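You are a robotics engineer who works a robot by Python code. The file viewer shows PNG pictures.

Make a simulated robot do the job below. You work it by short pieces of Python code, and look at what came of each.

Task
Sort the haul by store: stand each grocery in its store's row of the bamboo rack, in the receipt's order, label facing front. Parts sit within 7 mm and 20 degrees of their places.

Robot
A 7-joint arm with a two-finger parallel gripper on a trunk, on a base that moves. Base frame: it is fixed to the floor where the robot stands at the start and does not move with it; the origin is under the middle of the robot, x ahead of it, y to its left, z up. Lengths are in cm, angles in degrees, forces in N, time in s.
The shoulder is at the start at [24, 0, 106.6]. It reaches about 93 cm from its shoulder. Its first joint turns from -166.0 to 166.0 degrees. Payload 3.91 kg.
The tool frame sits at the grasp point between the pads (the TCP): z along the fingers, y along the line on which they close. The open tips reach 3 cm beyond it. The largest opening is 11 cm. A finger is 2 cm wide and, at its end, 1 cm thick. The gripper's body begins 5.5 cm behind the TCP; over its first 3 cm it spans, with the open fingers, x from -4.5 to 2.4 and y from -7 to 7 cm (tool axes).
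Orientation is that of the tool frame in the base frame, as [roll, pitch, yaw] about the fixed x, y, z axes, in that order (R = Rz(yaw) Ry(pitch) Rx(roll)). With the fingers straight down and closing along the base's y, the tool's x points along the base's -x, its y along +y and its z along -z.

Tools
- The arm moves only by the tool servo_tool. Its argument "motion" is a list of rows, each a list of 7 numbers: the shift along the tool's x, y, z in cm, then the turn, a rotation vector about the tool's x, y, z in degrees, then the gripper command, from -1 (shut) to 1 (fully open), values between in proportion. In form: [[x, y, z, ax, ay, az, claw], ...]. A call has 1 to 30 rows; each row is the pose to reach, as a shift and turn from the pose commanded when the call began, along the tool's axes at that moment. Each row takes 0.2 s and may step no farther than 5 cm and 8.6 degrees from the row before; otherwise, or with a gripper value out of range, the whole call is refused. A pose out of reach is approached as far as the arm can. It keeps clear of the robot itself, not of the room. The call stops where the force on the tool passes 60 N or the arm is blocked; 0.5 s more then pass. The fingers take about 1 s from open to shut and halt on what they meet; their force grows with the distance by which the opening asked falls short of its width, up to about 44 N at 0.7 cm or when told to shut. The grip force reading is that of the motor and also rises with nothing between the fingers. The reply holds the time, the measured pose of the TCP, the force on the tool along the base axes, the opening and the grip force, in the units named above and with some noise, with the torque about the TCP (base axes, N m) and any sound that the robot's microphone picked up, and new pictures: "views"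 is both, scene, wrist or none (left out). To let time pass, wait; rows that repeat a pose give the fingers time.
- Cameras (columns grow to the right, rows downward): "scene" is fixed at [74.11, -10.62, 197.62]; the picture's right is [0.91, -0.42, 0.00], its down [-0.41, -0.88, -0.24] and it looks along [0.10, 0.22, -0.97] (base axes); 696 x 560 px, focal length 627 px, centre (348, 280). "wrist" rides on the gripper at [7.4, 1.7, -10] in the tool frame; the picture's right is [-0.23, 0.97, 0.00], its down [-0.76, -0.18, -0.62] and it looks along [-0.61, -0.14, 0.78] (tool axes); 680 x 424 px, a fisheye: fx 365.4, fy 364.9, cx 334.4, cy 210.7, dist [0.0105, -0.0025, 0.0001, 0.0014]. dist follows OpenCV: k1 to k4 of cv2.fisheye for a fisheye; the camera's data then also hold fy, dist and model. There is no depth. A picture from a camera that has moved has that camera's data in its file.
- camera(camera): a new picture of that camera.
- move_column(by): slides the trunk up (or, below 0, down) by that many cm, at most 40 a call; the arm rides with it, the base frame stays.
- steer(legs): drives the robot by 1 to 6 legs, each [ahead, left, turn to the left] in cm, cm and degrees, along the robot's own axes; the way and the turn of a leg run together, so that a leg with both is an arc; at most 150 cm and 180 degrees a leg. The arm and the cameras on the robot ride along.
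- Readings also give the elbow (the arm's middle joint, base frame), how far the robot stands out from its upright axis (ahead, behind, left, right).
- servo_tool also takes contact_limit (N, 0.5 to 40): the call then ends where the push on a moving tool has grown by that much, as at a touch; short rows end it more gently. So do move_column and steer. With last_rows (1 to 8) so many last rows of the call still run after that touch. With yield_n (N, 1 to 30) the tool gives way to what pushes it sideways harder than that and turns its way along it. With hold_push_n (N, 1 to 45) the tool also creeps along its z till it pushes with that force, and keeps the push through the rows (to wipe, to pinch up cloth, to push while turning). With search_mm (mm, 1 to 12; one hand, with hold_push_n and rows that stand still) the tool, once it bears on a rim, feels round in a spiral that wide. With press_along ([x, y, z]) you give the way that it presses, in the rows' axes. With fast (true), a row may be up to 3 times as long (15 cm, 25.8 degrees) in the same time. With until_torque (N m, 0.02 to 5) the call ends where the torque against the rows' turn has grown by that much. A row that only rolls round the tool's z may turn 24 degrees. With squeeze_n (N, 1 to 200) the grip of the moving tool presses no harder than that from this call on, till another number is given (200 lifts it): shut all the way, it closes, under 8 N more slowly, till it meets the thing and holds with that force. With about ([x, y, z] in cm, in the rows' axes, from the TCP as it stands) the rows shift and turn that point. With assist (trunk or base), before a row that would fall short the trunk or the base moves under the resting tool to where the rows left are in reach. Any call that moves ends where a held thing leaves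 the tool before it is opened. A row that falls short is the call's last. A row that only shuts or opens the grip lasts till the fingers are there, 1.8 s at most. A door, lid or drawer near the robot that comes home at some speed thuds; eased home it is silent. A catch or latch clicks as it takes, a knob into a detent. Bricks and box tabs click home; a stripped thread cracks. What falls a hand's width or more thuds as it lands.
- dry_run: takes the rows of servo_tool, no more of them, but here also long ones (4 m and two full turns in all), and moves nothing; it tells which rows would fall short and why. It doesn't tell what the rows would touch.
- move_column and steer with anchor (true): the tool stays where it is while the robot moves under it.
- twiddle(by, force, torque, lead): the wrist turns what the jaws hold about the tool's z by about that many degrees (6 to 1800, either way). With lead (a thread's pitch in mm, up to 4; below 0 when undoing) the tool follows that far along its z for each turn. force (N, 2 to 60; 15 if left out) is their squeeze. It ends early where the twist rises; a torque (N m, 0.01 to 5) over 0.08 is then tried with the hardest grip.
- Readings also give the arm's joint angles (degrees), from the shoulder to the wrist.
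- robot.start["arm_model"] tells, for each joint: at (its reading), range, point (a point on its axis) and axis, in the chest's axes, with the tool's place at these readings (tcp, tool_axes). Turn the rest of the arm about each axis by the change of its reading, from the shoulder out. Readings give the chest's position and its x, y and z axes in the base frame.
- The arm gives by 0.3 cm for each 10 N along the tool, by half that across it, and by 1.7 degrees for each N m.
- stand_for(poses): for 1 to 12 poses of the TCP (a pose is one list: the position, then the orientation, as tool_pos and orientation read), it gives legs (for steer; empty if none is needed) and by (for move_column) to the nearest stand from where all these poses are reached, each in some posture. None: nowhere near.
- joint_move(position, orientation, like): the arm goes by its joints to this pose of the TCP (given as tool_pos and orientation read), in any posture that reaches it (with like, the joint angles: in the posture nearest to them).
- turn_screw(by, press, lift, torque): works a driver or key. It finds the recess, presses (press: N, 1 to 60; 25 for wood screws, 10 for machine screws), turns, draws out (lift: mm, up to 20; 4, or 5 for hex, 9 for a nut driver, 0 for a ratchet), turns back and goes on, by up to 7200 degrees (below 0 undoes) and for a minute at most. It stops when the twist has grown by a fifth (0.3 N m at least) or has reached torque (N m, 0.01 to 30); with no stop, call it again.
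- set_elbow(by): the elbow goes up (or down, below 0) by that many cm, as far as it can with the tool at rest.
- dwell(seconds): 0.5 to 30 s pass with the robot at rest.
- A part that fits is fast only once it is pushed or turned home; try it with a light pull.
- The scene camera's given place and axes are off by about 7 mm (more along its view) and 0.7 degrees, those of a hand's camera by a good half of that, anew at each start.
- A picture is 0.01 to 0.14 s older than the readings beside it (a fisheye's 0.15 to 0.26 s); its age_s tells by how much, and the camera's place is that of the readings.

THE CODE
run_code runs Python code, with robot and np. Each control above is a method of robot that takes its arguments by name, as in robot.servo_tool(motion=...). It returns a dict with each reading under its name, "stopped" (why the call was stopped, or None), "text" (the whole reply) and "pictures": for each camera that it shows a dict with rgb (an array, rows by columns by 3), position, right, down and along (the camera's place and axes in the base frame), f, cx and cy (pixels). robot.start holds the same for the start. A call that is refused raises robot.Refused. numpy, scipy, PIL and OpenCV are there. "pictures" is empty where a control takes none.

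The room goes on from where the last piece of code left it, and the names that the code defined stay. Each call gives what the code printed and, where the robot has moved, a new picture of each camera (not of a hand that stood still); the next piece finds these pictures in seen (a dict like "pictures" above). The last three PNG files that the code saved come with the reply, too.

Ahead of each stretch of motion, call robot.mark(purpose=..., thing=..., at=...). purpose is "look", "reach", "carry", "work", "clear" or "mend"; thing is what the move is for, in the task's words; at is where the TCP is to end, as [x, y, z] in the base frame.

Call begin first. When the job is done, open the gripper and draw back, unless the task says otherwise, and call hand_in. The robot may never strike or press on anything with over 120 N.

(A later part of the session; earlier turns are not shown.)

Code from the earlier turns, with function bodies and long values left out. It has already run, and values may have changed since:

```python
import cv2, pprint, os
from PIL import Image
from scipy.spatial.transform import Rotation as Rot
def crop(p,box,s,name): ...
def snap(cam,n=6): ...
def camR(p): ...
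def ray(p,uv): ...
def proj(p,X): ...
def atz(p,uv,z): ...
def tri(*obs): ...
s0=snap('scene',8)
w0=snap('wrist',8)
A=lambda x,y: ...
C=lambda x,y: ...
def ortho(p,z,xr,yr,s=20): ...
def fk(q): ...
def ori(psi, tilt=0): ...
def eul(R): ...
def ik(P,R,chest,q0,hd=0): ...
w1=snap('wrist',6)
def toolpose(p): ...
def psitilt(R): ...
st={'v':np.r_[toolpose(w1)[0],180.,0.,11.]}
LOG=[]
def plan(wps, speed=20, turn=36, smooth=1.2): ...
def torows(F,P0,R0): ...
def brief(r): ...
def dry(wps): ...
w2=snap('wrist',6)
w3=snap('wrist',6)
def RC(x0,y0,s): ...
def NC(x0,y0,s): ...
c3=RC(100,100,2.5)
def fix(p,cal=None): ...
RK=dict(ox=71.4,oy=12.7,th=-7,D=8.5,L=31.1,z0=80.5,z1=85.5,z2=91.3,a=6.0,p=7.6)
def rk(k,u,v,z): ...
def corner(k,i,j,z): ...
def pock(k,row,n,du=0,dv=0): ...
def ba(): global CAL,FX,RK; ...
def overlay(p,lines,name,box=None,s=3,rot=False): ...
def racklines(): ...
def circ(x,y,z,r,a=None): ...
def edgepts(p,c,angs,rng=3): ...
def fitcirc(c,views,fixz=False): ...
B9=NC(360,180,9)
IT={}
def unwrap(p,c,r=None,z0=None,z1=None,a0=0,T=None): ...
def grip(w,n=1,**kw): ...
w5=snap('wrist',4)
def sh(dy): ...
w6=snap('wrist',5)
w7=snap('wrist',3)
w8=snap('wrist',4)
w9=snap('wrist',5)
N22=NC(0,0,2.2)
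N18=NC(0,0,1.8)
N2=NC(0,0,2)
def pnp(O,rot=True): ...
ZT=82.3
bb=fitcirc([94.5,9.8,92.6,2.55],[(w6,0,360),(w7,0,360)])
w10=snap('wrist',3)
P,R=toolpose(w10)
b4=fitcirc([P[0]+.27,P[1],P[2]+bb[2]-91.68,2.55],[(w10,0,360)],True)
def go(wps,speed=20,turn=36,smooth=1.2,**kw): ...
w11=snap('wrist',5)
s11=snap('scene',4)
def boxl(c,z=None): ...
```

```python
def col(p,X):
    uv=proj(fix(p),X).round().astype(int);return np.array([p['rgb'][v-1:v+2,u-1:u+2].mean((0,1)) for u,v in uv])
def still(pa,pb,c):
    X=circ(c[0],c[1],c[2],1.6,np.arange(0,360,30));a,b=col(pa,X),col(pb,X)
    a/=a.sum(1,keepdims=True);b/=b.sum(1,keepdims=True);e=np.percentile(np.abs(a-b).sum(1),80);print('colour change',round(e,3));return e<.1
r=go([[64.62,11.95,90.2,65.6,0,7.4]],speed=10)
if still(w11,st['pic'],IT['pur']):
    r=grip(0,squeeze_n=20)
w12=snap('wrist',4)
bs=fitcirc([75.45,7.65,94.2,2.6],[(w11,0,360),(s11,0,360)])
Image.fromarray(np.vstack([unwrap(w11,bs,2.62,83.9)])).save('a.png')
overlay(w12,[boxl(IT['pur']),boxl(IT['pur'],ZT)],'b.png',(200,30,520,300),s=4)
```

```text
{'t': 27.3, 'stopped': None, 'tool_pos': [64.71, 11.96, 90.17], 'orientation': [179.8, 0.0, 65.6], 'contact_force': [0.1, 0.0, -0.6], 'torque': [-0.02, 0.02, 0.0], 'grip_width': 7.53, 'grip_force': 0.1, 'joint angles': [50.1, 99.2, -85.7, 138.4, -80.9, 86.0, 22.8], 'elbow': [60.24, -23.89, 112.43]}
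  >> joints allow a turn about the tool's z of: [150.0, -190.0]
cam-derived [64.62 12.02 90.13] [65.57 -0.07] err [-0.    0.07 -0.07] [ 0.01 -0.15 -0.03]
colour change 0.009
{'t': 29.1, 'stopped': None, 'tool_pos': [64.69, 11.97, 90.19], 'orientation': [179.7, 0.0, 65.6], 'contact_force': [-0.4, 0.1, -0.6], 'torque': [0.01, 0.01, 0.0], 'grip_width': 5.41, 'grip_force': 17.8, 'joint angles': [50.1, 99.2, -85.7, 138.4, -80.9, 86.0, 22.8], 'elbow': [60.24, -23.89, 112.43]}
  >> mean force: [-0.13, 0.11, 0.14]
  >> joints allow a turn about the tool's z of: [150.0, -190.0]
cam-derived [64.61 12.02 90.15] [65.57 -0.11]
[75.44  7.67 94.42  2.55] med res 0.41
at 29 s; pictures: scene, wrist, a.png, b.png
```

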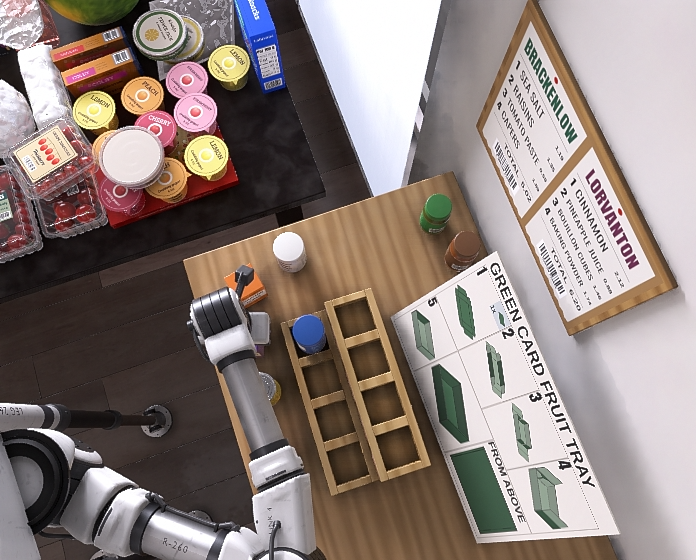

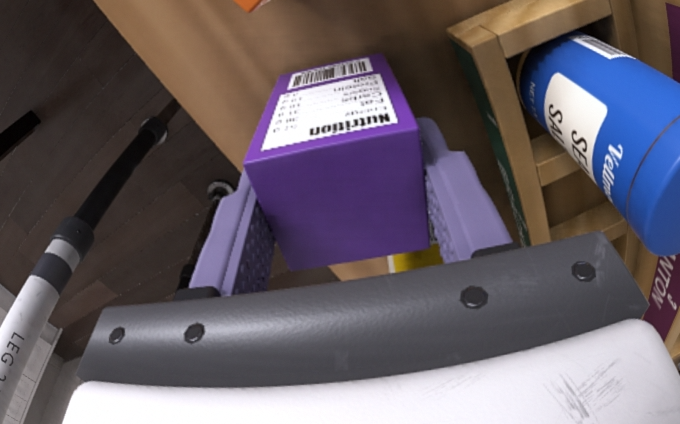

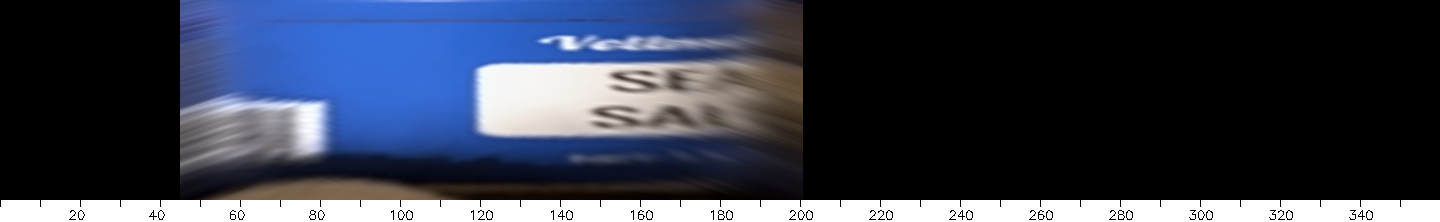

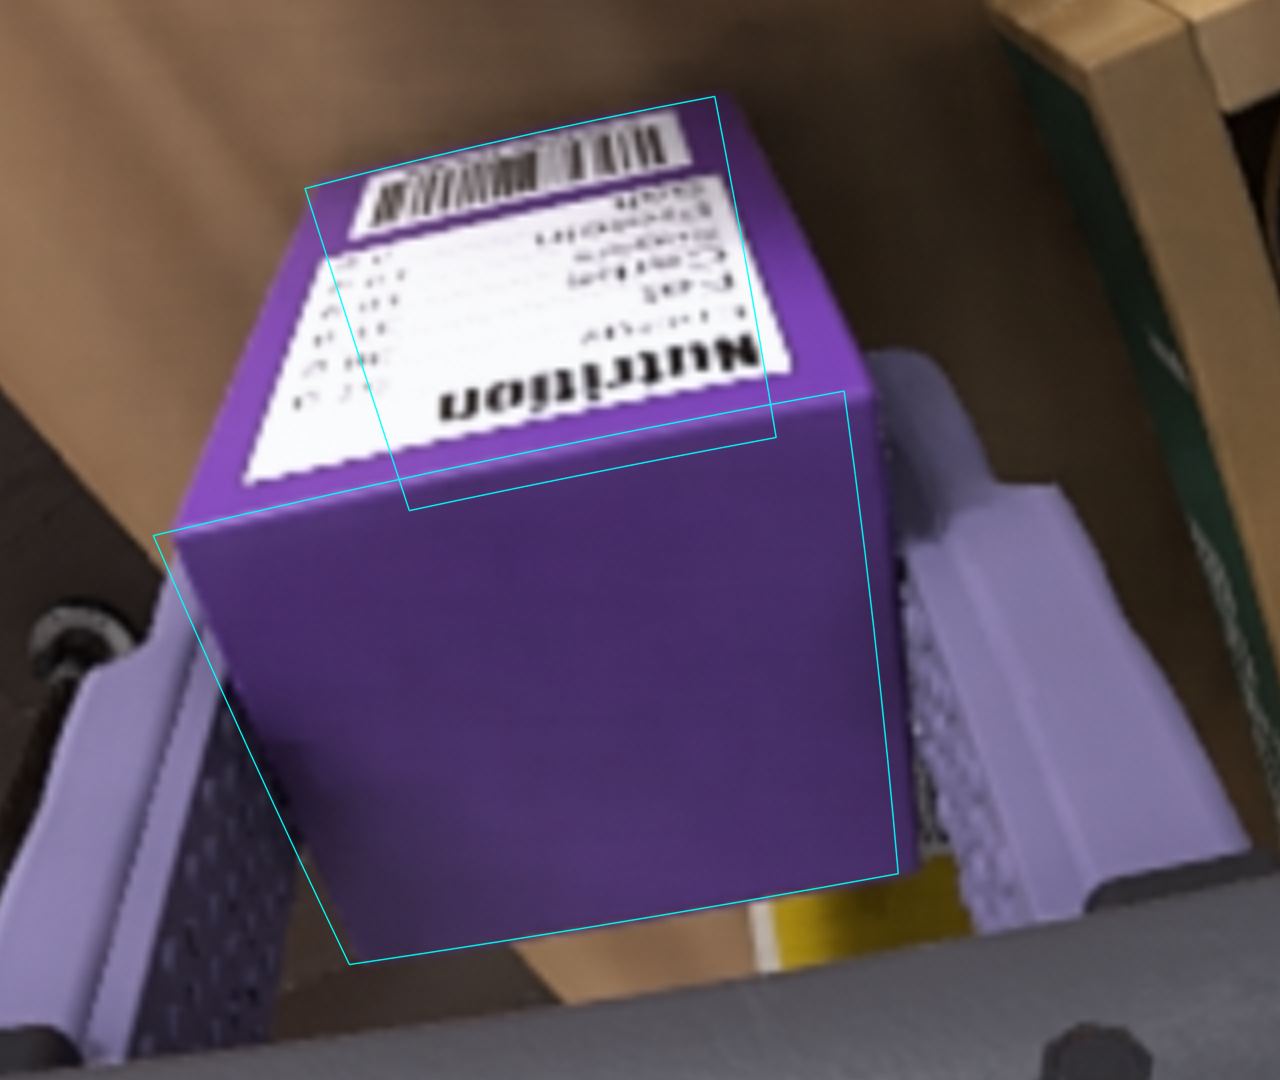

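```python
T=pock(RK,0,2);print(T)
robot.mark(purpose='carry',thing='raisins',at=[T[0],T[1],91.7])
r=go([[64.62,11.95,95,65.6,0,0],[65.2,11.2,103.8,50,0,0],[T[0]-.1,T[1]-.12,103.8,-3,0,0],[T[0]-.05,T[1]-.1,94.8,-7,0,0]],speed=[15,15,15,12],turn=40)
w13=snap('wrist',5);P,R=toolpose(w13)
c=[P[0],P[1],P[2]+.7,173,5.35,4.93]
overlay(w13,[boxl(c),boxl(c,P[2]-90.15+ZT)]+racklines(),'b.png',(80,0,600,300),s=3)
```

```text
[74.37  0.26 85.93]
{'t': 33.2, 'stopped': None, 'tool_pos': [74.22, 0.14, 94.6], 'orientation': [-179.9, 0.0, -6.7], 'contact_force': [-0.4, 0.8, -1.2], 'torque': [0.01, -0.01, 0.0], 'grip_width': 5.41, 'grip_force': 17.2, 'joint angles': [64.7, 103.9, -83.5, 123.1, -74.9, 87.7, 65.6], 'elbow': [52.76, -28.85, 115.42]}
  >> joints allow a turn about the tool's z of: [110.0, -240.0]
cam-derived [74.27  0.16 94.71] [-6.77 -0.09] err [-0.05  0.   -0.09] [ 0.02 -0.1   0.23]
at 33 s; pictures: scene, wrist, b.png
```

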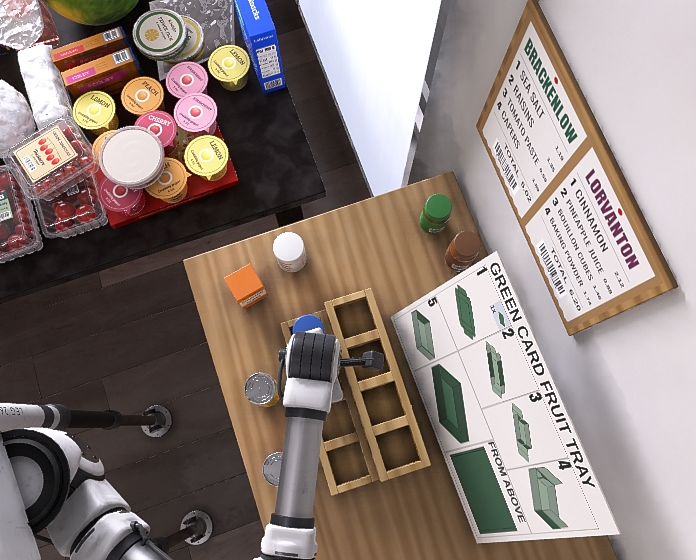

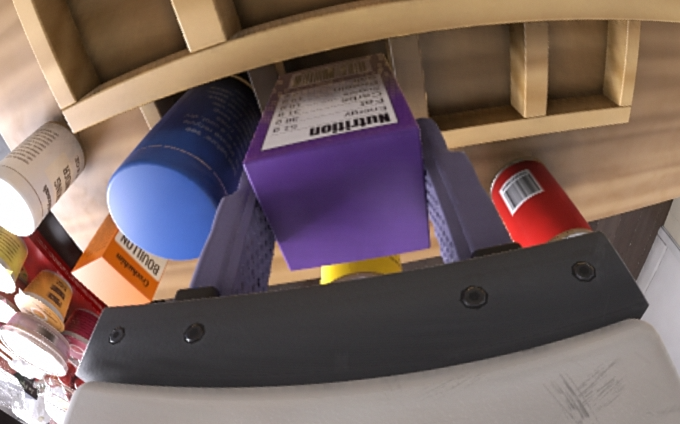

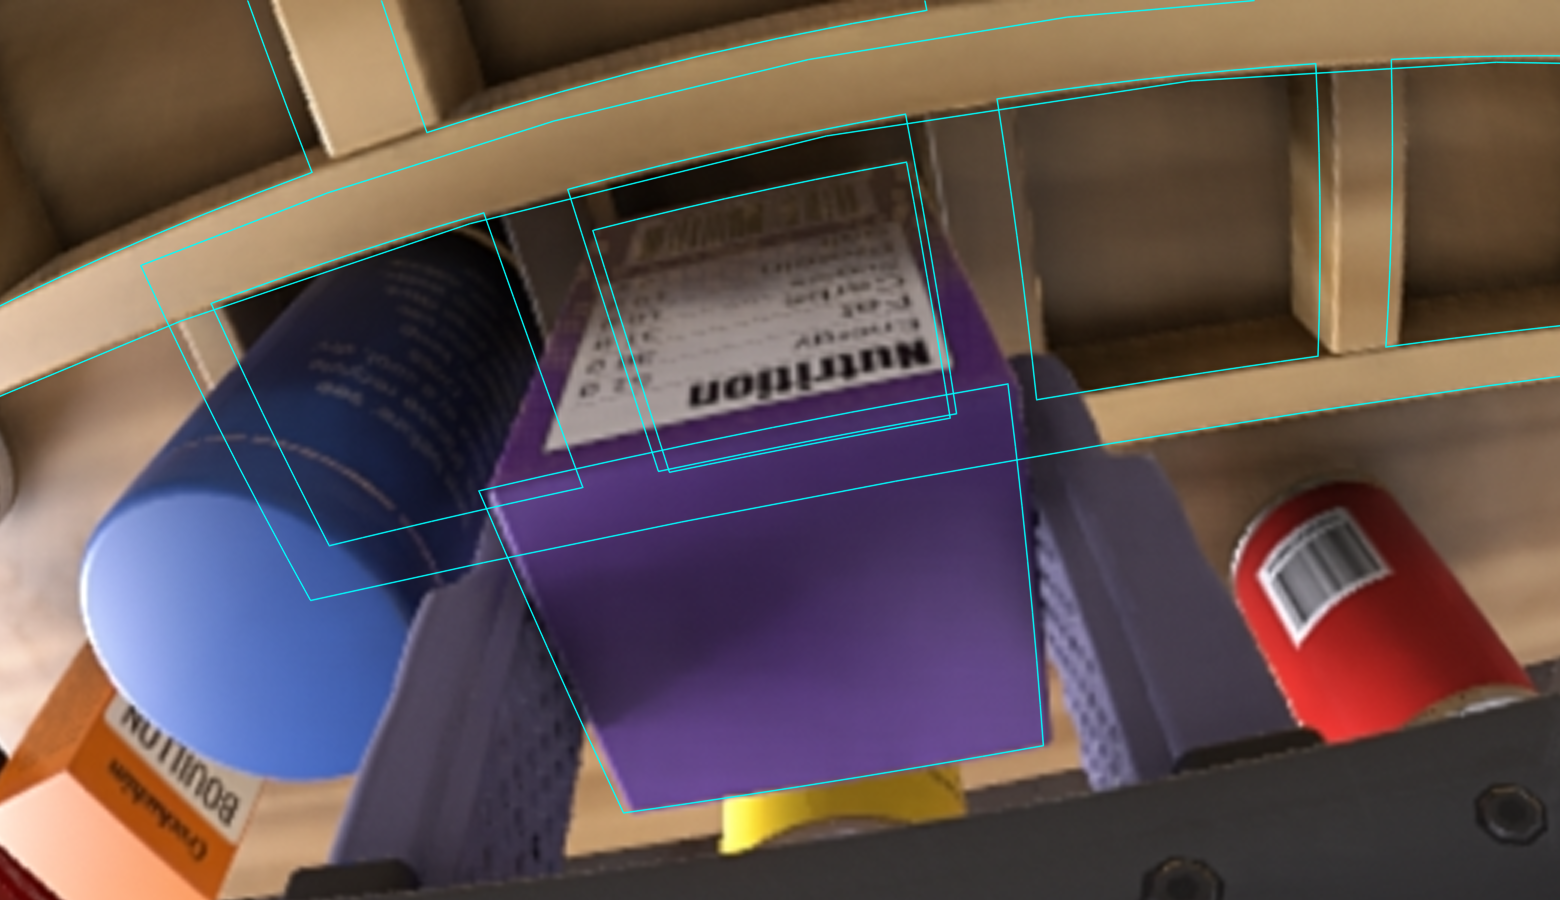

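```python
n=NC(80,0,3)
O13=[(w13,n(329,159),pock,(1,1,-1,1)),(w13,n(443,125),pock,(1,2,-1,-1)),(w13,n(1050,399),pock,(0,3,-1,-1)),(w13,n(1334,354),pock,(0,3,-1,1)),(w13,n(1399,346),pock,(0,4,-1,-1)),(w13,(72,132.5),corner,(1,0,2)),(w13,(629,120.5),corner,(0,1,1))]
x=pnp(O13,False);pnp(O13)
q=fix(w13);X=atz(q,np.array([n(494,494),n(1024,385),n(1052,740),n(631,808)]),P[2]+.7);print(X,X.mean(0),'pocket',T+x[:3])
s13=snap('scene',3)
def shift(a,b,box):
    g=lambda p:cv2.cvtColor(p['rgb'].astype('float32'),cv2.COLOR_RGB2GRAY)[box[1]:box[3],box[0]:box[2]]
    W=np.eye(2,3,dtype='float32');return cv2.findTransformECC(g(a),g(b),W,cv2.MOTION_TRANSLATION)[1][:,2]
print('rack px shift',shift(s0,s13,(365,385,425,485)))
```

```text
rack shift [ 0.04 -0.3   0.1  -0.    0.   -0.  ] rms 0.68
rack shift [ 0.03 -0.28  0.08 -0.09  0.35  0.08] rms 0.61
[[76.95  2.38 95.41]
 [76.33 -2.95 95.41]
 [71.56 -2.32 95.41]
 [72.2   2.98 95.41]] [74.26  0.02 95.41] pocket [74.4  -0.04 86.02]
rack px shift [0.08 0.05]
at 33 s; pictures: none, as the robot has not moved
```

```python
def lower(dx,dy,z):
    v=st['v'].copy();v[0]+=dx;v[1]+=dy;a=v.copy();a[2]-=.35;v[2]=z
    return go([a,v],speed=2.5,smooth=.8,contact_limit=5)
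r=lower(.14,-.06,91.4)
IT['red']=fitcirc([61.9,-10.75,90.8,2.7],[(s0,0,360),(w1,0,360),(w2,0,360)])
IT['yel']=fitcirc([64.3,2.45,91.45,2.7],[(s0,0,360),(w1,0,360),(w2,0,360),(w0,0,360)])
IT['white']=fitcirc([78.45,23.8,90,2.7],[(s0,0,360),(w0,-90,90),(w1,-90,90),(w2,-130,60)])
v=st['v'];c=IT['red']
dry([[v[0],v[1],99,-7,0,6.1],[c[0],c[1],98,-26,0,7.8],[c[0],c[1],90.2,-26,0,7.8],[c[0],c[1],98,-26,0,7.8],[73.4,-7.3,98,-7,0,7.8]])
```

```text
{'t': 35.6, 'stopped': "stopped in row 9: the force on the tool changed by as much as was asked; the commanded pose now lies on the row's line, as far along as the tool got", 'tool_pos': [74.32, 0.28, 91.75], 'orientation': [-179.9, -0.1, -6.7], 'contact_force': [0.3, -0.4, -1.0], 'torque': [-0.02, 0.0, 0.0], 'grip_width': 5.41, 'grip_force': 17.7, 'joint angles': [64.2, 102.2, -87.2, 123.8, -78.3, 85.5, 66.2], 'elbow': [53.58, -28.76, 114.38]}
  >> joints allow a turn about the tool's z of: [110.0, -240.0]
  >> stopped in row 9: the force on the tool changed by as much as was asked; the commanded pose now lies on the row's line, as far along as the tool got
cam-derived [74.47  0.26 91.9 ] [-6.87 -0.05] err [0.01 0.16 0.  ] [ 0.08 -0.06  0.13]
[ 61.88 -10.79  90.78   2.7 ] med res 0.47
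[64.32  2.44 91.44  2.72] med res 0.64
[78.52 23.89 89.97  2.79] med res 0.38
every row is in reach
at 36 s; pictures: scene, wrist
```

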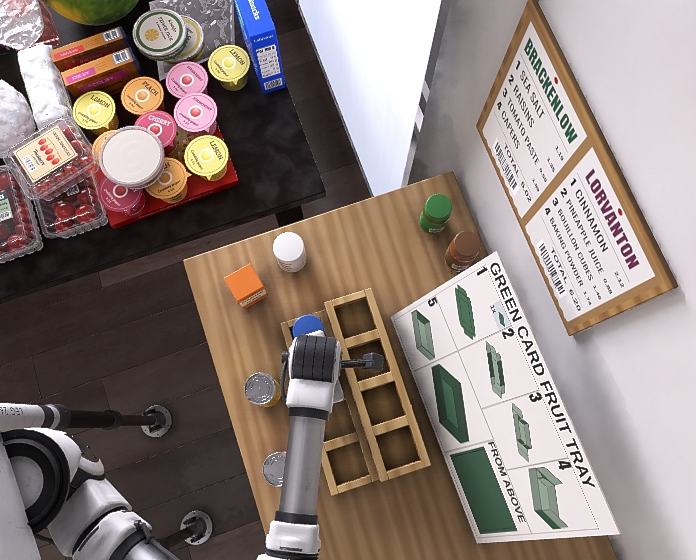

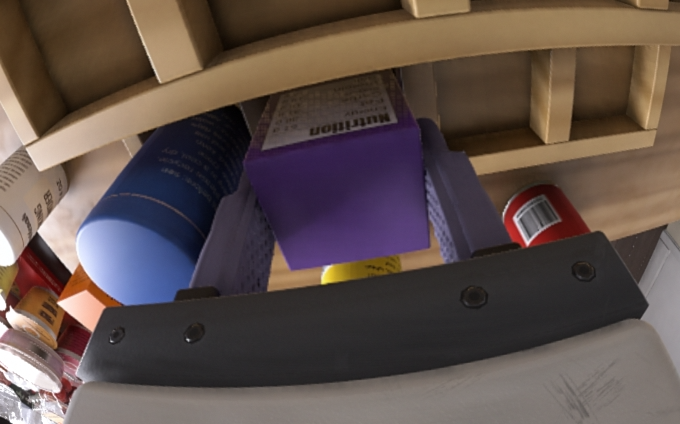

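```python
v=st['v'].copy();c=IT['red']
robot.mark(purpose='clear',thing='raisins',at=list(v[:3]))
r=grip(6.05)
robot.mark(purpose='reach',thing='tomato paste',at=[c[0],c[1],90.2])
r=go([[v[0],v[1],99.5,-7,0,6.05],[c[0]+1.5,c[1]+1.3,99,-24,0,7.8],[c[0],c[1],96.3,-26,0,7.8]],speed=[12,18,12])
w14=snap('wrist',5);s14=snap('scene',3)
cr=fitcirc(c,[(w14,0,360)],True)
overlay(w14,[circ(*cr),circ(*cr[:2],ZT,2.65)]+racklines(),'b.png',(80,0,600,300),s=2.5)
Image.fromarray(np.vstack([unwrap(w13,c,2.62),unwrap(w0,c,2.62)])).save('a.png')
```

```text
{'t': 36.1, 'stopped': None, 'tool_pos': [74.37, 0.26, 91.74], 'orientation': [-179.9, 0.0, -6.7], 'contact_force': [0.3, -0.2, 0.0], 'torque': [0.0, 0.0, 0.01], 'grip_width': 6.08, 'grip_force': 0.0, 'joint angles': [64.2, 102.2, -87.2, 123.7, -78.3, 85.5, 66.1], 'elbow': [53.26, -29.11, 114.35]}
  >> mean force: [0.32, 0.01, -0.63]
  >> joints allow a turn about the tool's z of: [110.0, -240.0]
cam-derived [74.51  0.25 91.89] [-6.86 -0.04]
{'t': 39.0, 'stopped': None, 'tool_pos': [62.11, -10.75, 96.12], 'orientation': [180.0, -0.1, -26.1], 'contact_force': [-1.2, 0.0, -0.6], 'torque': [-0.04, 0.0, 0.0], 'grip_width': 7.69, 'grip_force': 0.2, 'joint angles': [95.9, 102.2, -74.6, 139.6, -70.5, 90.5, 71.6], 'elbow': [34.48, -33.86, 115.34]}
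  >> joints allow a turn about the tool's z of: [60.0, -250.0]
cam-derived [ 62.1  -10.8   96.06] [-26.15  -0.19] err [ 0.22 -0.01 -0.24] [-0.15 -0.14 -0.15]
[ 61.72 -10.91  90.78   2.73] med res 0.33
at 39 s; pictures: scene, wrist, b.png, a.png
```

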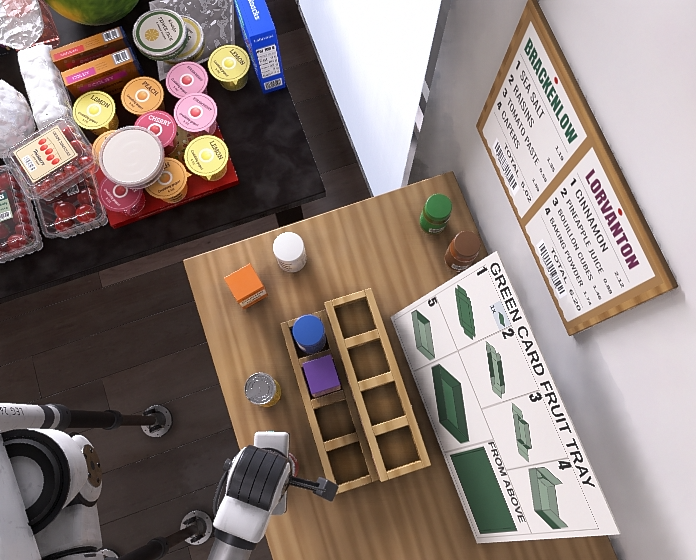

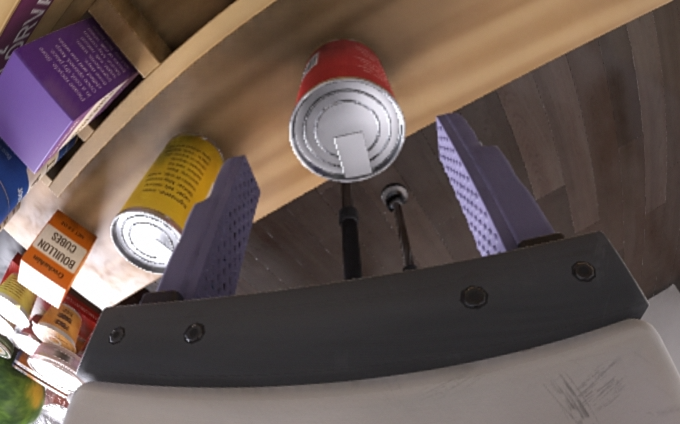

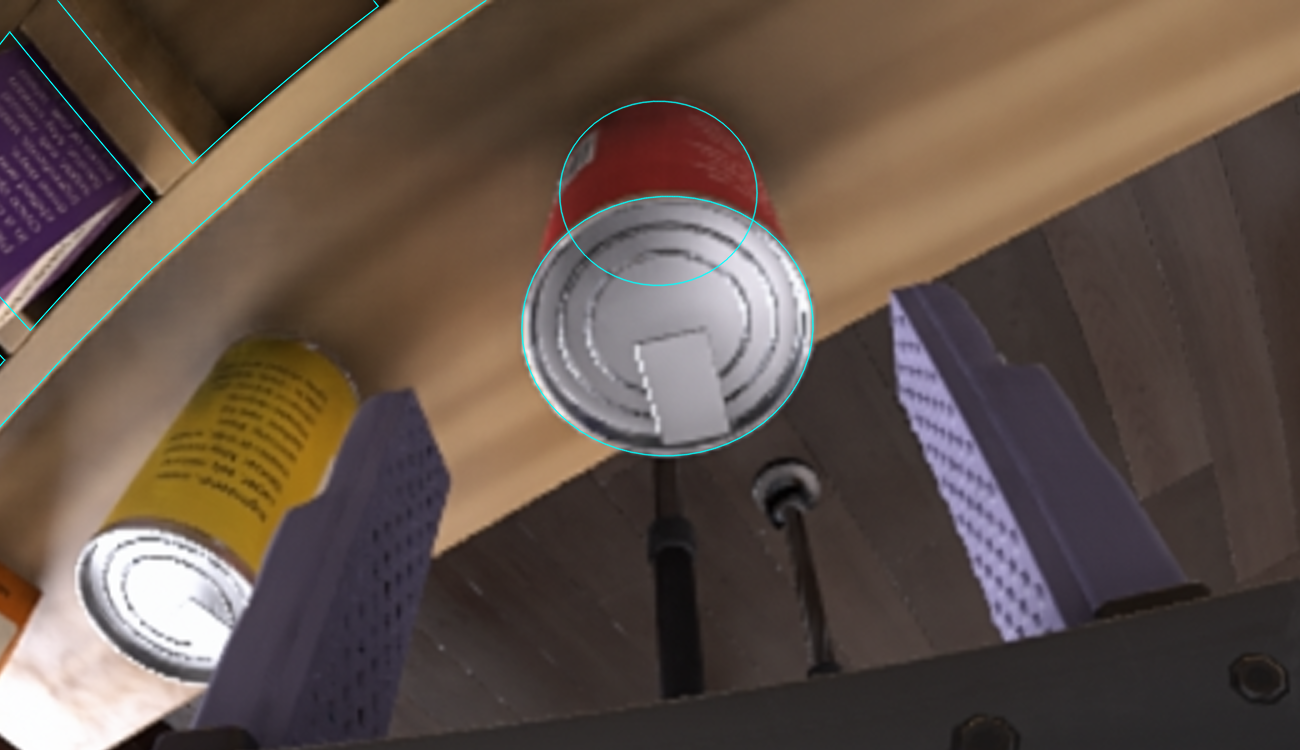

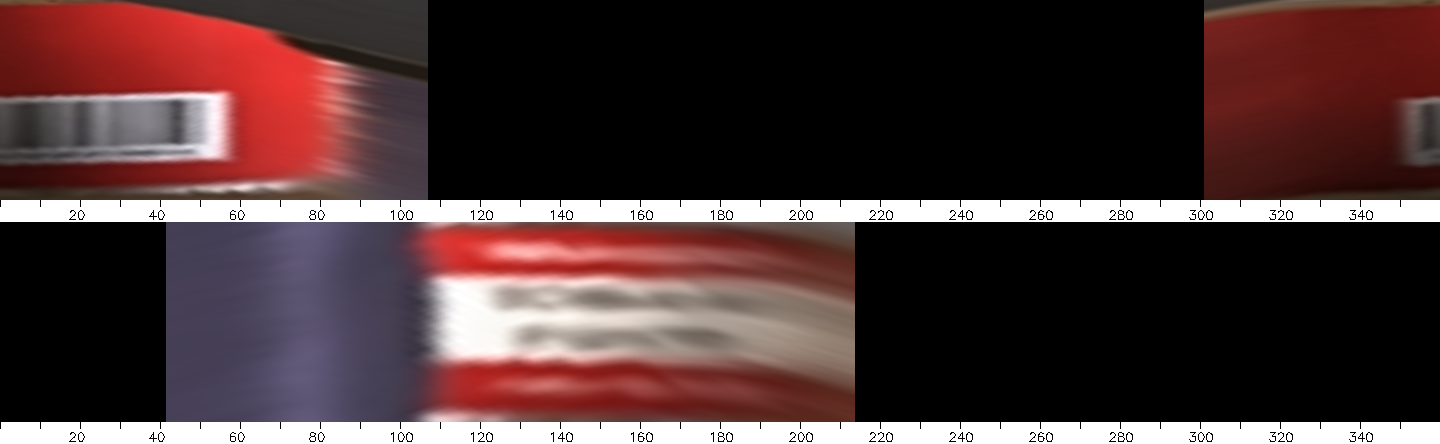

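```python
r=go([[61.58,-10.88,90.2,-26,0,7.4]],speed=10)
assert np.all(col(st['pic'],circ(cr[0],cr[1],87,2.6,np.array([-50,-40,-30])))@[1,-1.5,0]>0)
r=grip(0,squeeze_n=25);assert 5<r['grip_width']<5.7
w15=snap('wrist',3);Pg,Rg=toolpose(w15);cr=fitcirc(cr,[(w15,0,360)],True);off=Rg.T@(cr[:3]-Pg);print('off',off)
T=pock(RK,0,3);G=T-ori(-7)@off+[-.05,-.35,0];print(T,G)
robot.mark(purpose='carry',thing='tomato paste',at=[G[0],G[1],91.7])
v=st['v'].copy()
r=go([[v[0],v[1],96.5,-24,0,0],[G[0]-5,G[1]+.2,97,-11,0,0],[G[0],G[1],97,-7,0,0],[G[0],G[1],94.9,-7,0,0]],speed=[14,14,12,8])
w16=snap('wrist',5);P,R=toolpose(w16)
ch=fitcirc([*(P+R@off),2.72],[(w16,0,360)],True)
overlay(w16,[circ(*ch),circ(*ch[:2],P[2]-Pg[2]+ZT,2.68)]+racklines(),'b.png',(60,0,600,300),s=2.8)
```

```text
{'t': 40.5, 'stopped': None, 'tool_pos': [61.68, -10.77, 90.02], 'orientation': [-179.9, -0.1, -26.1], 'contact_force': [-0.3, 0.0, 0.6], 'torque': [0.0, 0.0, -0.02], 'grip_width': 7.37, 'grip_force': 0.1, 'joint angles': [95.7, 99.0, -85.0, 142.5, -80.7, 85.8, 73.1], 'elbow': [34.78, -34.5, 112.34]}
  >> joints allow a turn about the tool's z of: [100.0, -240.0]
cam-derived [ 61.73 -10.72  90.11] [-26.09  -0.11] err [ 0.15  0.16 -0.09] [-0.02 -0.11 -0.09]
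{'t': 42.2, 'stopped': None, 'tool_pos': [61.7, -10.77, 90.01], 'orientation': [-179.9, -0.2, -26.1], 'contact_force': [0.1, -1.0, -1.2], 'torque': [0.0, 0.03, 0.0], 'grip_width': 5.19, 'grip_force': 21.8, 'joint angles': [95.7, 99.0, -85.0, 142.5, -80.7, 85.8, 73.0], 'elbow': [34.73, -34.59, 112.49]}
  >> mean force: [0.23, 0.17, 0.17]
  >> joints allow a turn about the tool's z of: [100.0, -240.0]
cam-derived [ 61.75 -10.73  90.11] [-26.09  -0.12]
[ 61.67 -10.77  90.78   2.77] med res 0.9
off [-0.05  0.07 -0.68]
[73.44 -7.26 85.93] [73.45 -7.55 85.25]
{'t': 44.7, 'stopped': None, 'tool_pos': [73.6, -7.38, 94.62], 'orientation': [-180.0, 0.1, -6.8], 'contact_force': [0.1, 0.2, -2.0], 'torque': [-0.02, 0.05, 0.01], 'grip_width': 5.19, 'grip_force': 21.7, 'joint angles': [75.3, 101.5, -82.4, 122.7, -76.1, 90.1, 55.2], 'elbow': [47.3, -31.9, 114.15]}
  >> joints allow a turn about the tool's z of: [120.0, -230.0]
cam-derived [73.49 -7.39 94.68] [-6.96  0.1 ] err [ 0.05  0.16 -0.22] [0.02 0.1  0.04]
[73.36 -7.35 95.36  2.71] med res 0.55
at 45 s; pictures: scene, wrist, b.png
```

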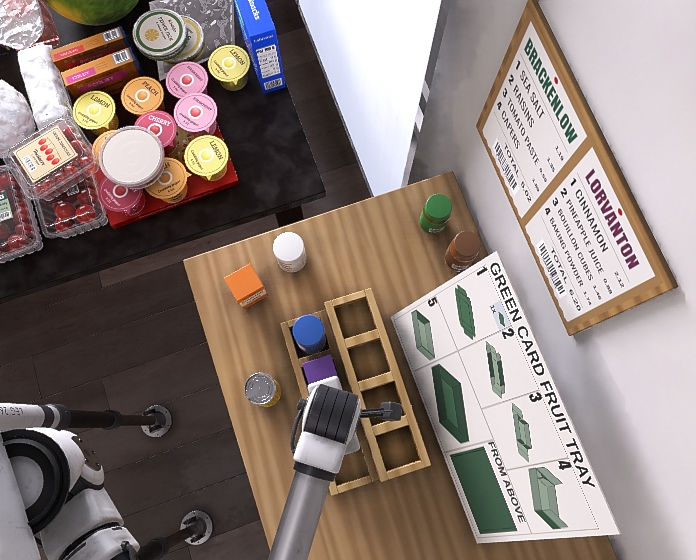

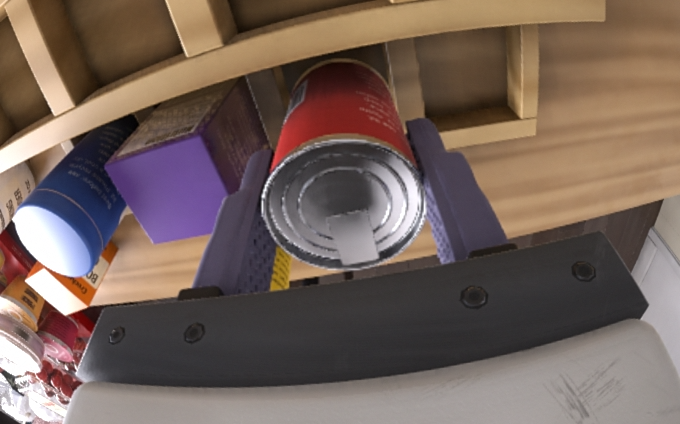

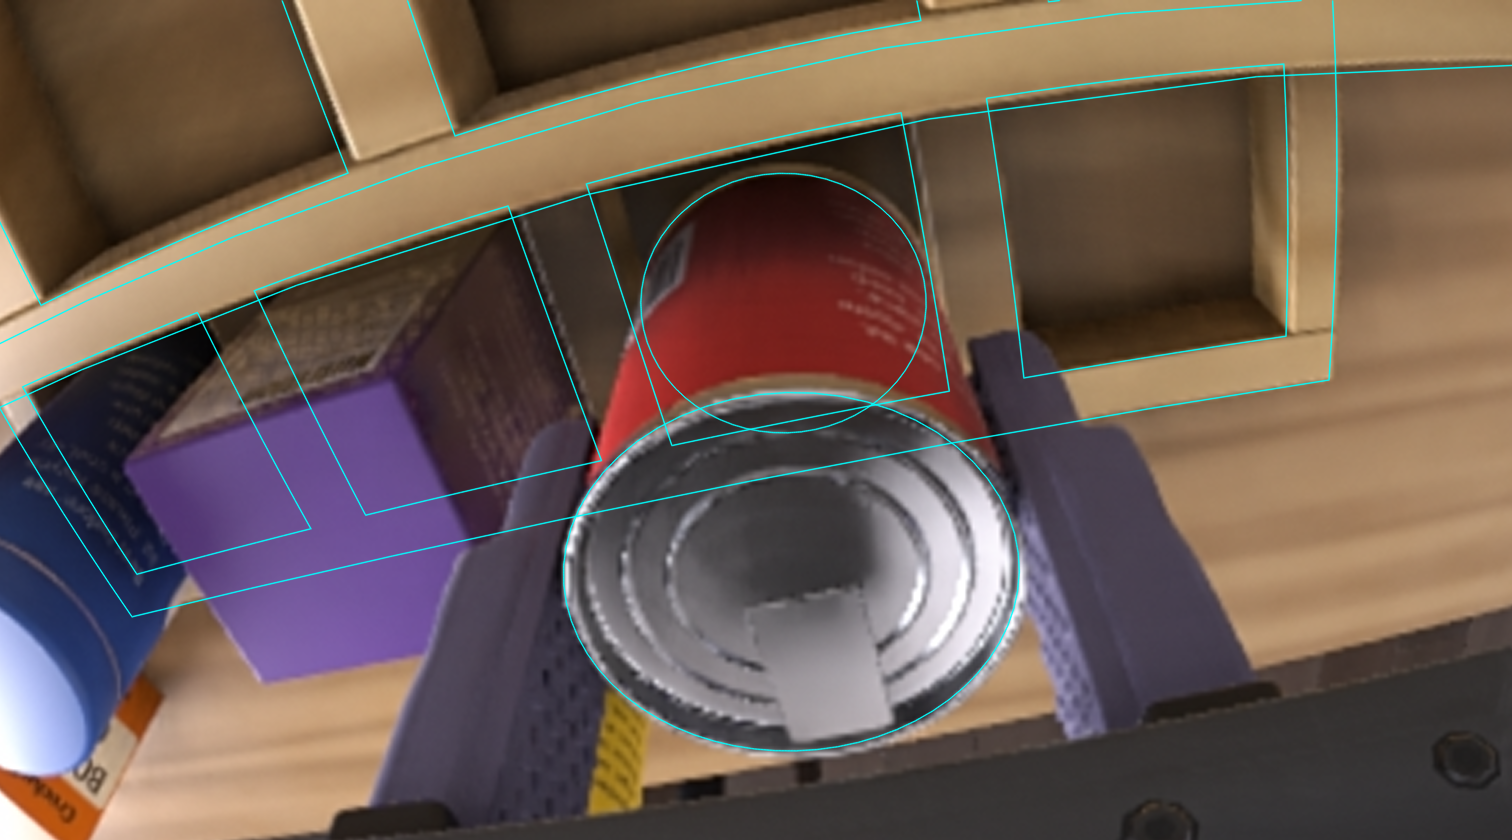

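```python
r=lower(0.02,-.08,91.4)
IT['green']=fitcirc([106.35,19,91.0,2.34],[(s0,-60,170),(w3,-70,130),(w5,-110,60),(w6,-100,90)])
g,e=tri((fix(s0),B9(967,570)),(fix(w6),N22(1186,422)));print(g,e)
IT['brown']=fitcirc([*g,2.34],[(s0,-70,130),(w6,-30,70)])
print('table far edge',atz(fix(w7),N18(1113,238),ZT),atz(fix(w7),N18(1050,316),ZT),atz(fix(w5),N2(1308,45),ZT),atz(fix(w6),N22(945,580),ZT))
print('wedge base back',atz(fix(w3),c3(330,255),ZT+.2),atz(fix(w3),c3(378,143),ZT+.2),atz(fix(w6),N22(1005,445),ZT+.2),atz(fix(w6),N22(850,327),ZT+.2))
bl=FX['card'];br=atz(fix(s0),(475,543),bl[2]);u=(br-bl)/np.linalg.norm(br-bl);q=fix(s0);d=ray(q,A(1109,318));tl=q['position']+d*((bl-q['position'])@u)/(d@u);print(bl,br,tl,np.linalg.norm(tl-bl))
Image.fromarray(np.vstack([unwrap(p,IT['green'],2.6) for p in (s0,w5,w6,w7)])).save('a.png')
Image.fromarray(np.vstack([unwrap(p,IT['brown'],2.6) for p in (s0,w5,w6,w8)])).save('b.png')
overlay(w6,[circ(*IT['brown']),circ(*IT['brown'][:2],ZT,2.6),[bl,tl]],'c.png',(240,0,680,424),s=3)
```

```text
{'t': 47.2, 'stopped': "stopped in row 9: the force on the tool changed by as much as was asked; the commanded pose now lies on the row's line, as far along as the tool got", 'tool_pos': [73.43, -7.41, 91.63], 'orientation': [-180.0, 0.0, -6.8], 'contact_force': [-1.1, -0.1, 0.2], 'torque': [-0.05, -0.01, -0.01], 'grip_width': 5.19, 'grip_force': 21.8, 'joint angles': [75.2, 99.7, -86.2, 123.8, -79.8, 87.7, 55.7], 'elbow': [47.36, -32.28, 112.95]}
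  >> joints allow a turn about the tool's z of: [120.0, -230.0]
  >> stopped in row 9: the force on the tool changed by as much as was asked; the commanded pose now lies on the row's line, as far along as the tool got
cam-derived [73.53 -7.44 91.62] [-6.91  0.02] err [0.07 0.19 0.  ] [-0.05  0.02  0.09]
[106.24  19.17  91.51   2.29] med res 0.63
[107.37  10.51  92.14] [0.0, 0.0]
[107.61  10.33  91.95   2.38] med res 0.37
table far edge [113.49  16.29  82.3 ] [113.21  12.02  82.3 ] [114.82  27.2   82.3 ] [111.55  -5.85  82.3 ]
wedge base back [109.37   4.08  82.5 ] [109.54  -2.48  82.5 ] [109.44   2.43  82.5 ] [100.82   4.87  82.5 ]
[90.7   5.59 82.57] [ 86.8  -36.1   82.57] [105.47   4.21 108.93] 30.247518792272867
at 47 s; pictures: scene, wrist, a.png, b.png, c.png
```

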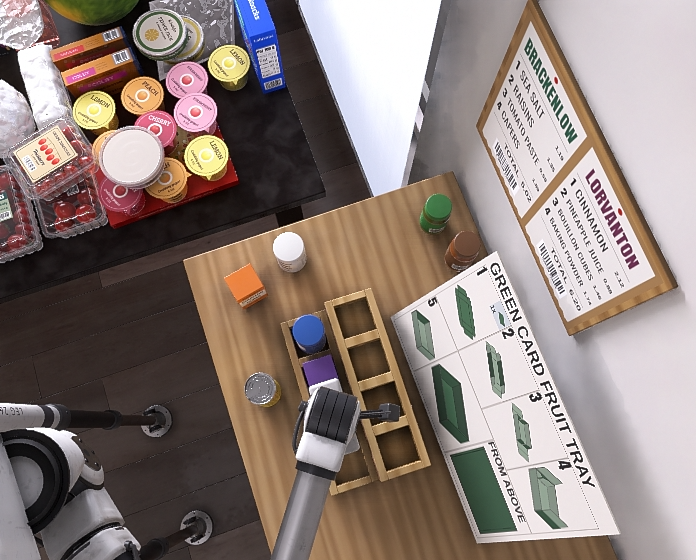

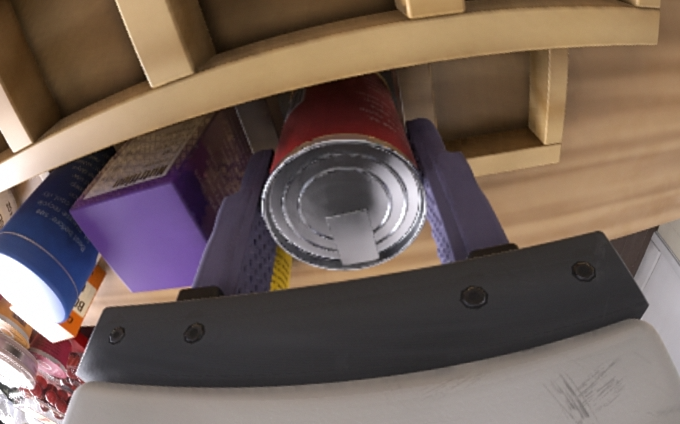

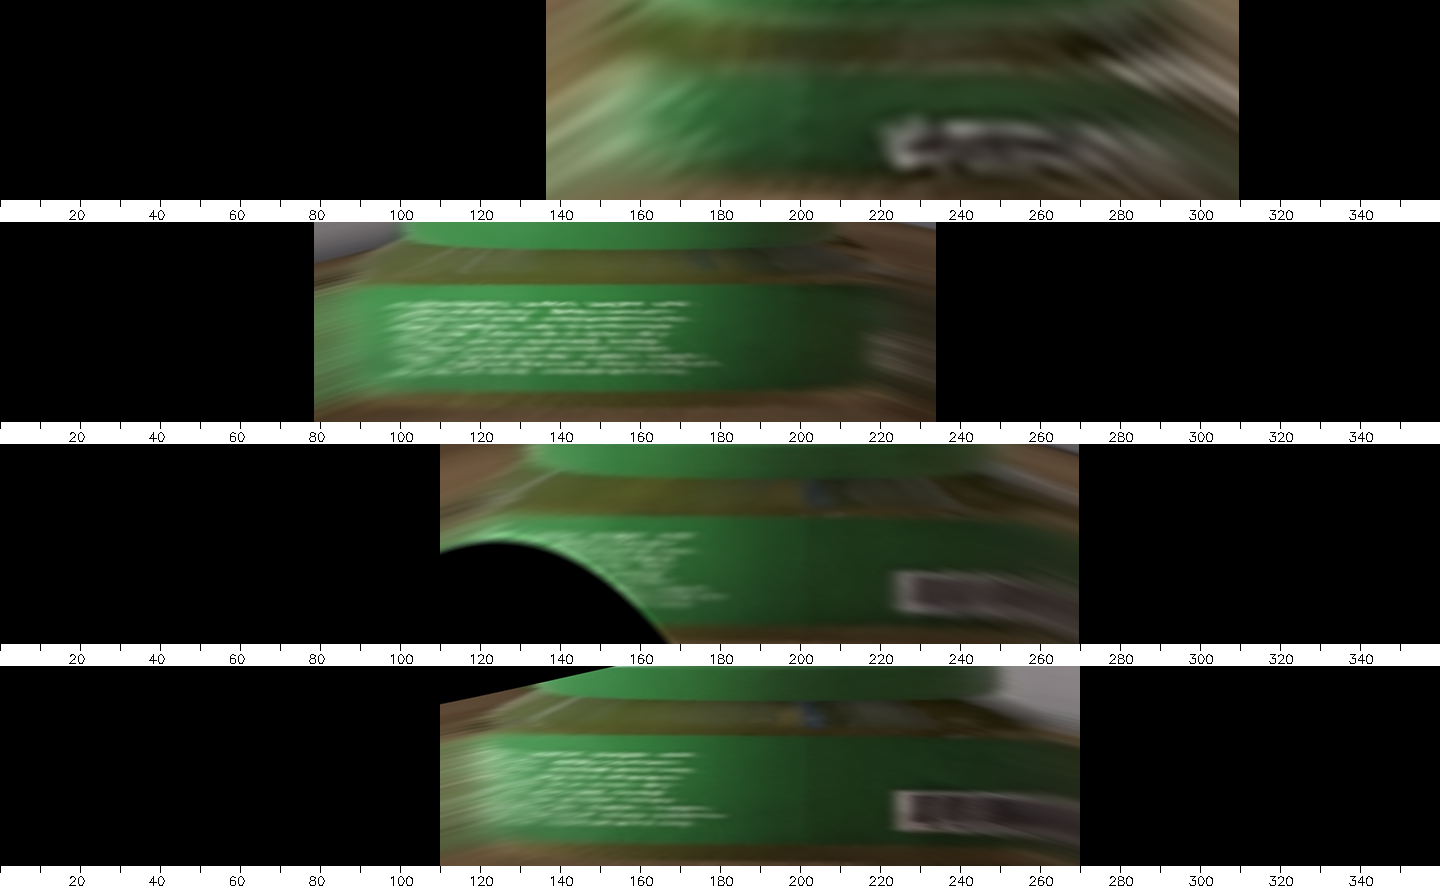

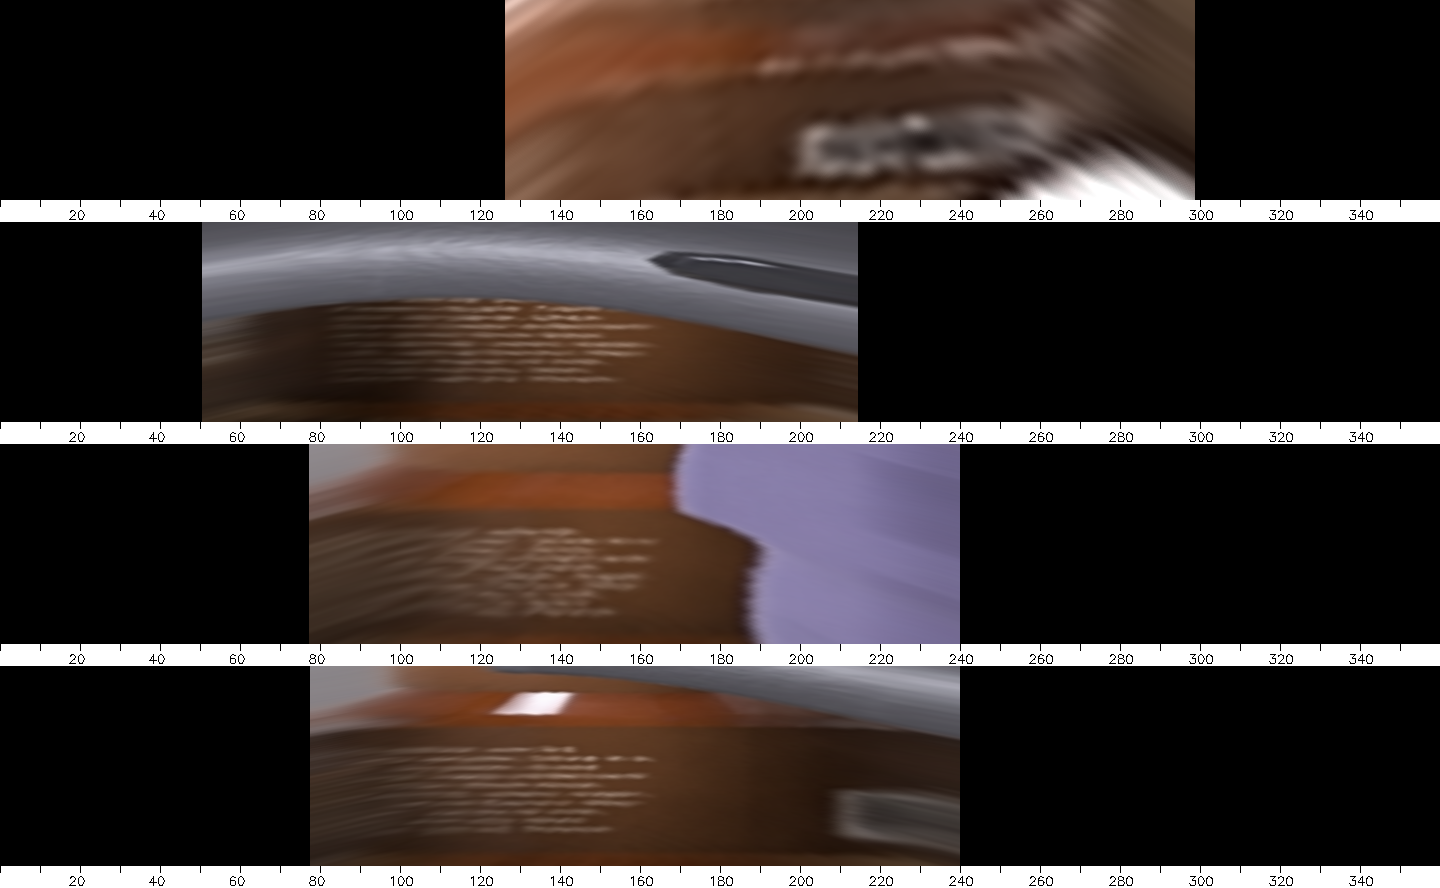

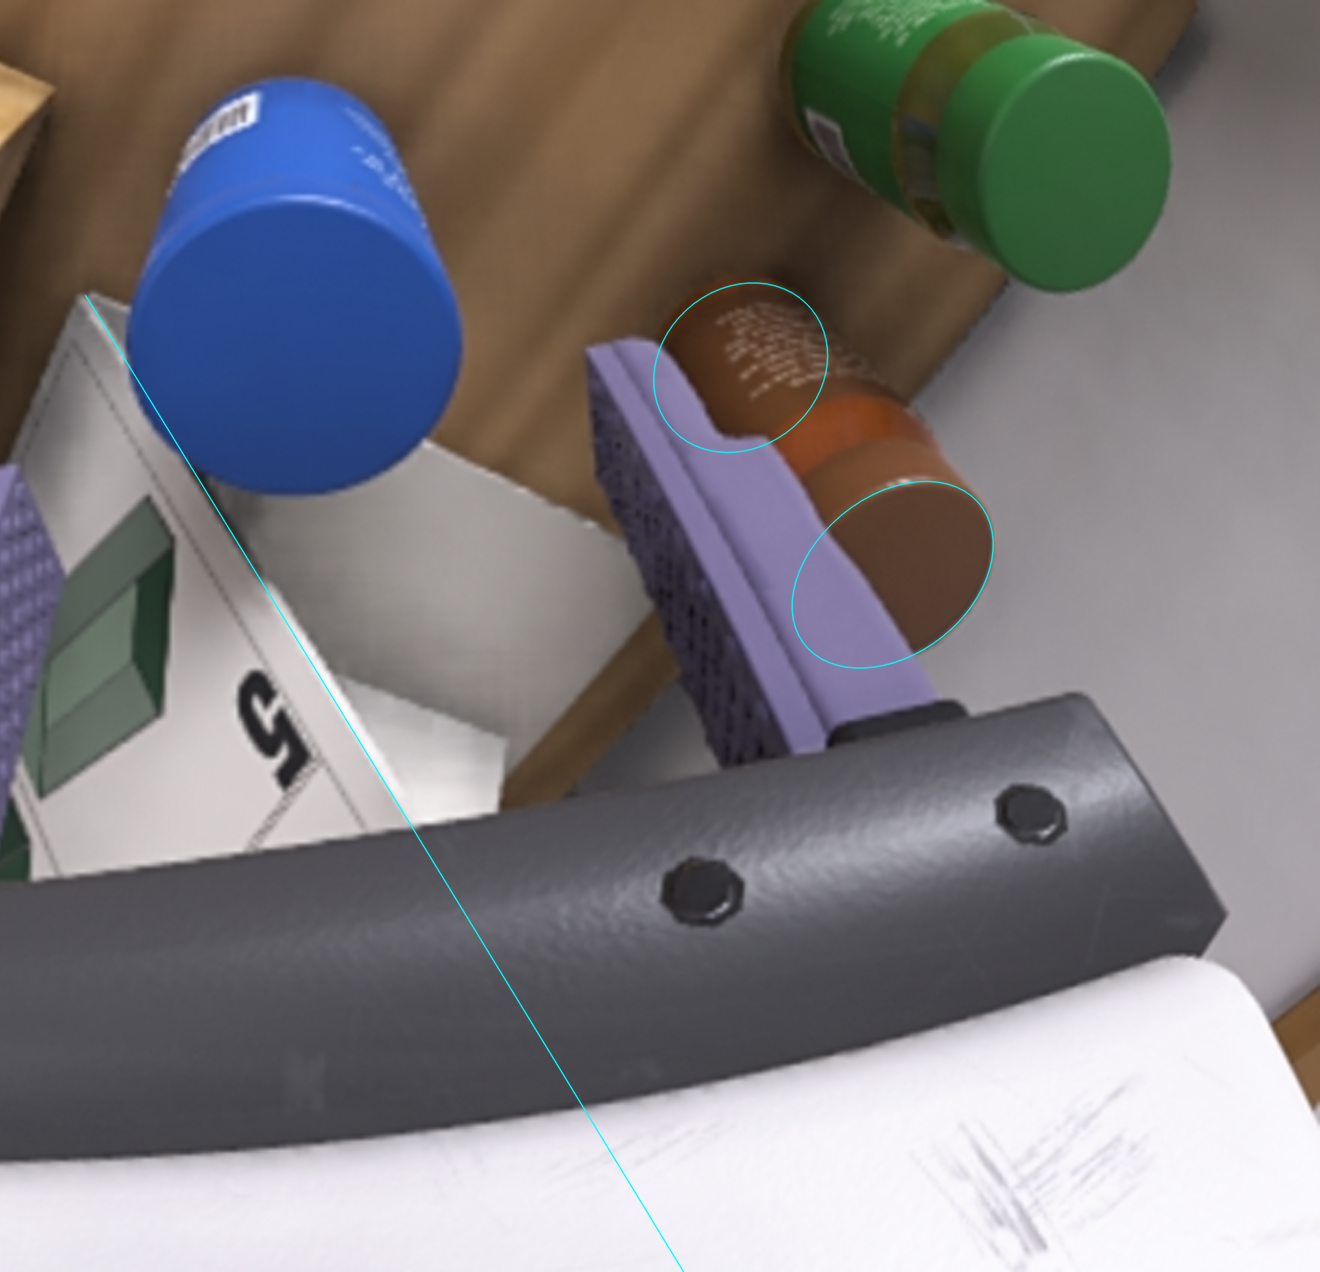

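```python
v=st['v'].copy();c=IT['green']
Gc=np.array([c[0],c[1],89.5])+.4*ori(175)[:,0];pre=Gc-7.5*ori(175,15)[:,2]
W=[[v[0],v[1],99,-7,0,5.9],[v[0]+2,v[1]+2,101.5,8,0,6.5],[90,15,102,110,7,7.4],[*pre,175,15,7.4]]
print(Gc,pre);dry(W+[[*Gc,175,15,7.4]])
robot.mark(purpose='clear',thing='tomato paste',at=list(v[:3]))
r=grip(5.9)
robot.mark(purpose='reach',thing='capers',at=list(Gc))
r=go(W,speed=[12,16,18,15],turn=41)
w17=snap('wrist',5);s17=snap('scene',3)
cg=fitcirc(c,[(w17,0,360)],True)
overlay(w17,[circ(*cg),circ(*cg[:2],ZT,2.6),circ(*IT['brown']),circ(*IT['brown'][:2],ZT,2.6),[bl,tl]],'b.png',s=2.2)
```

```text
[105.84  19.21  89.5 ] [103.9   19.38  96.74]
would fall short: row 27, 28, 29, 30 (row 27: joint 5, 7 at its end (1 is at the shoulder); short by 0.3 cm and 35.0 degrees; another posture of the arm reaches the last pose; with assist the robot looks for a place from which the rows are in reach)
{'t': 48.0, 'stopped': None, 'tool_pos': [73.43, -7.4, 91.63], 'orientation': [-180.0, 0.0, -6.8], 'contact_force': [-0.2, 0.2, 0.7], 'torque': [0.01, 0.0, 0.04], 'grip_width': 5.9, 'grip_force': 0.0, 'joint angles': [75.3, 99.7, -86.2, 123.8, -79.9, 87.7, 55.7], 'elbow': [47.36, -32.28, 112.95]}
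  >> mean force: [-0.33, 0.04, 0.24]
  >> joints allow a turn about the tool's z of: [120.0, -230.0]
cam-derived [73.53 -7.44 91.62] [-6.9   0.02]
{'t': 53.9, 'stopped': None, 'tool_pos': [103.78, 19.51, 96.7], 'orientation': [-179.8, 14.9, 175.3], 'contact_force': [0.8, -1.3, -0.9], 'torque': [0.0, 0.0, 0.0], 'grip_width': 7.31, 'grip_force': 0.1, 'joint angles': [10.8, 99.5, -89.9, 53.7, -93.6, 85.8, -132.1], 'elbow': [70.15, -1.74, 112.53]}
  >> joints allow a turn about the tool's z of: [300.0, -40.0]
cam-derived [103.92  19.5   96.71] [175.17  14.97] err [ 0.01  0.12 -0.04] [-0.19  0.05  0.17]
[106.11  19.35  91.51   2.26] med res 0.38
at 54 s; pictures: scene, wrist, b.png
```

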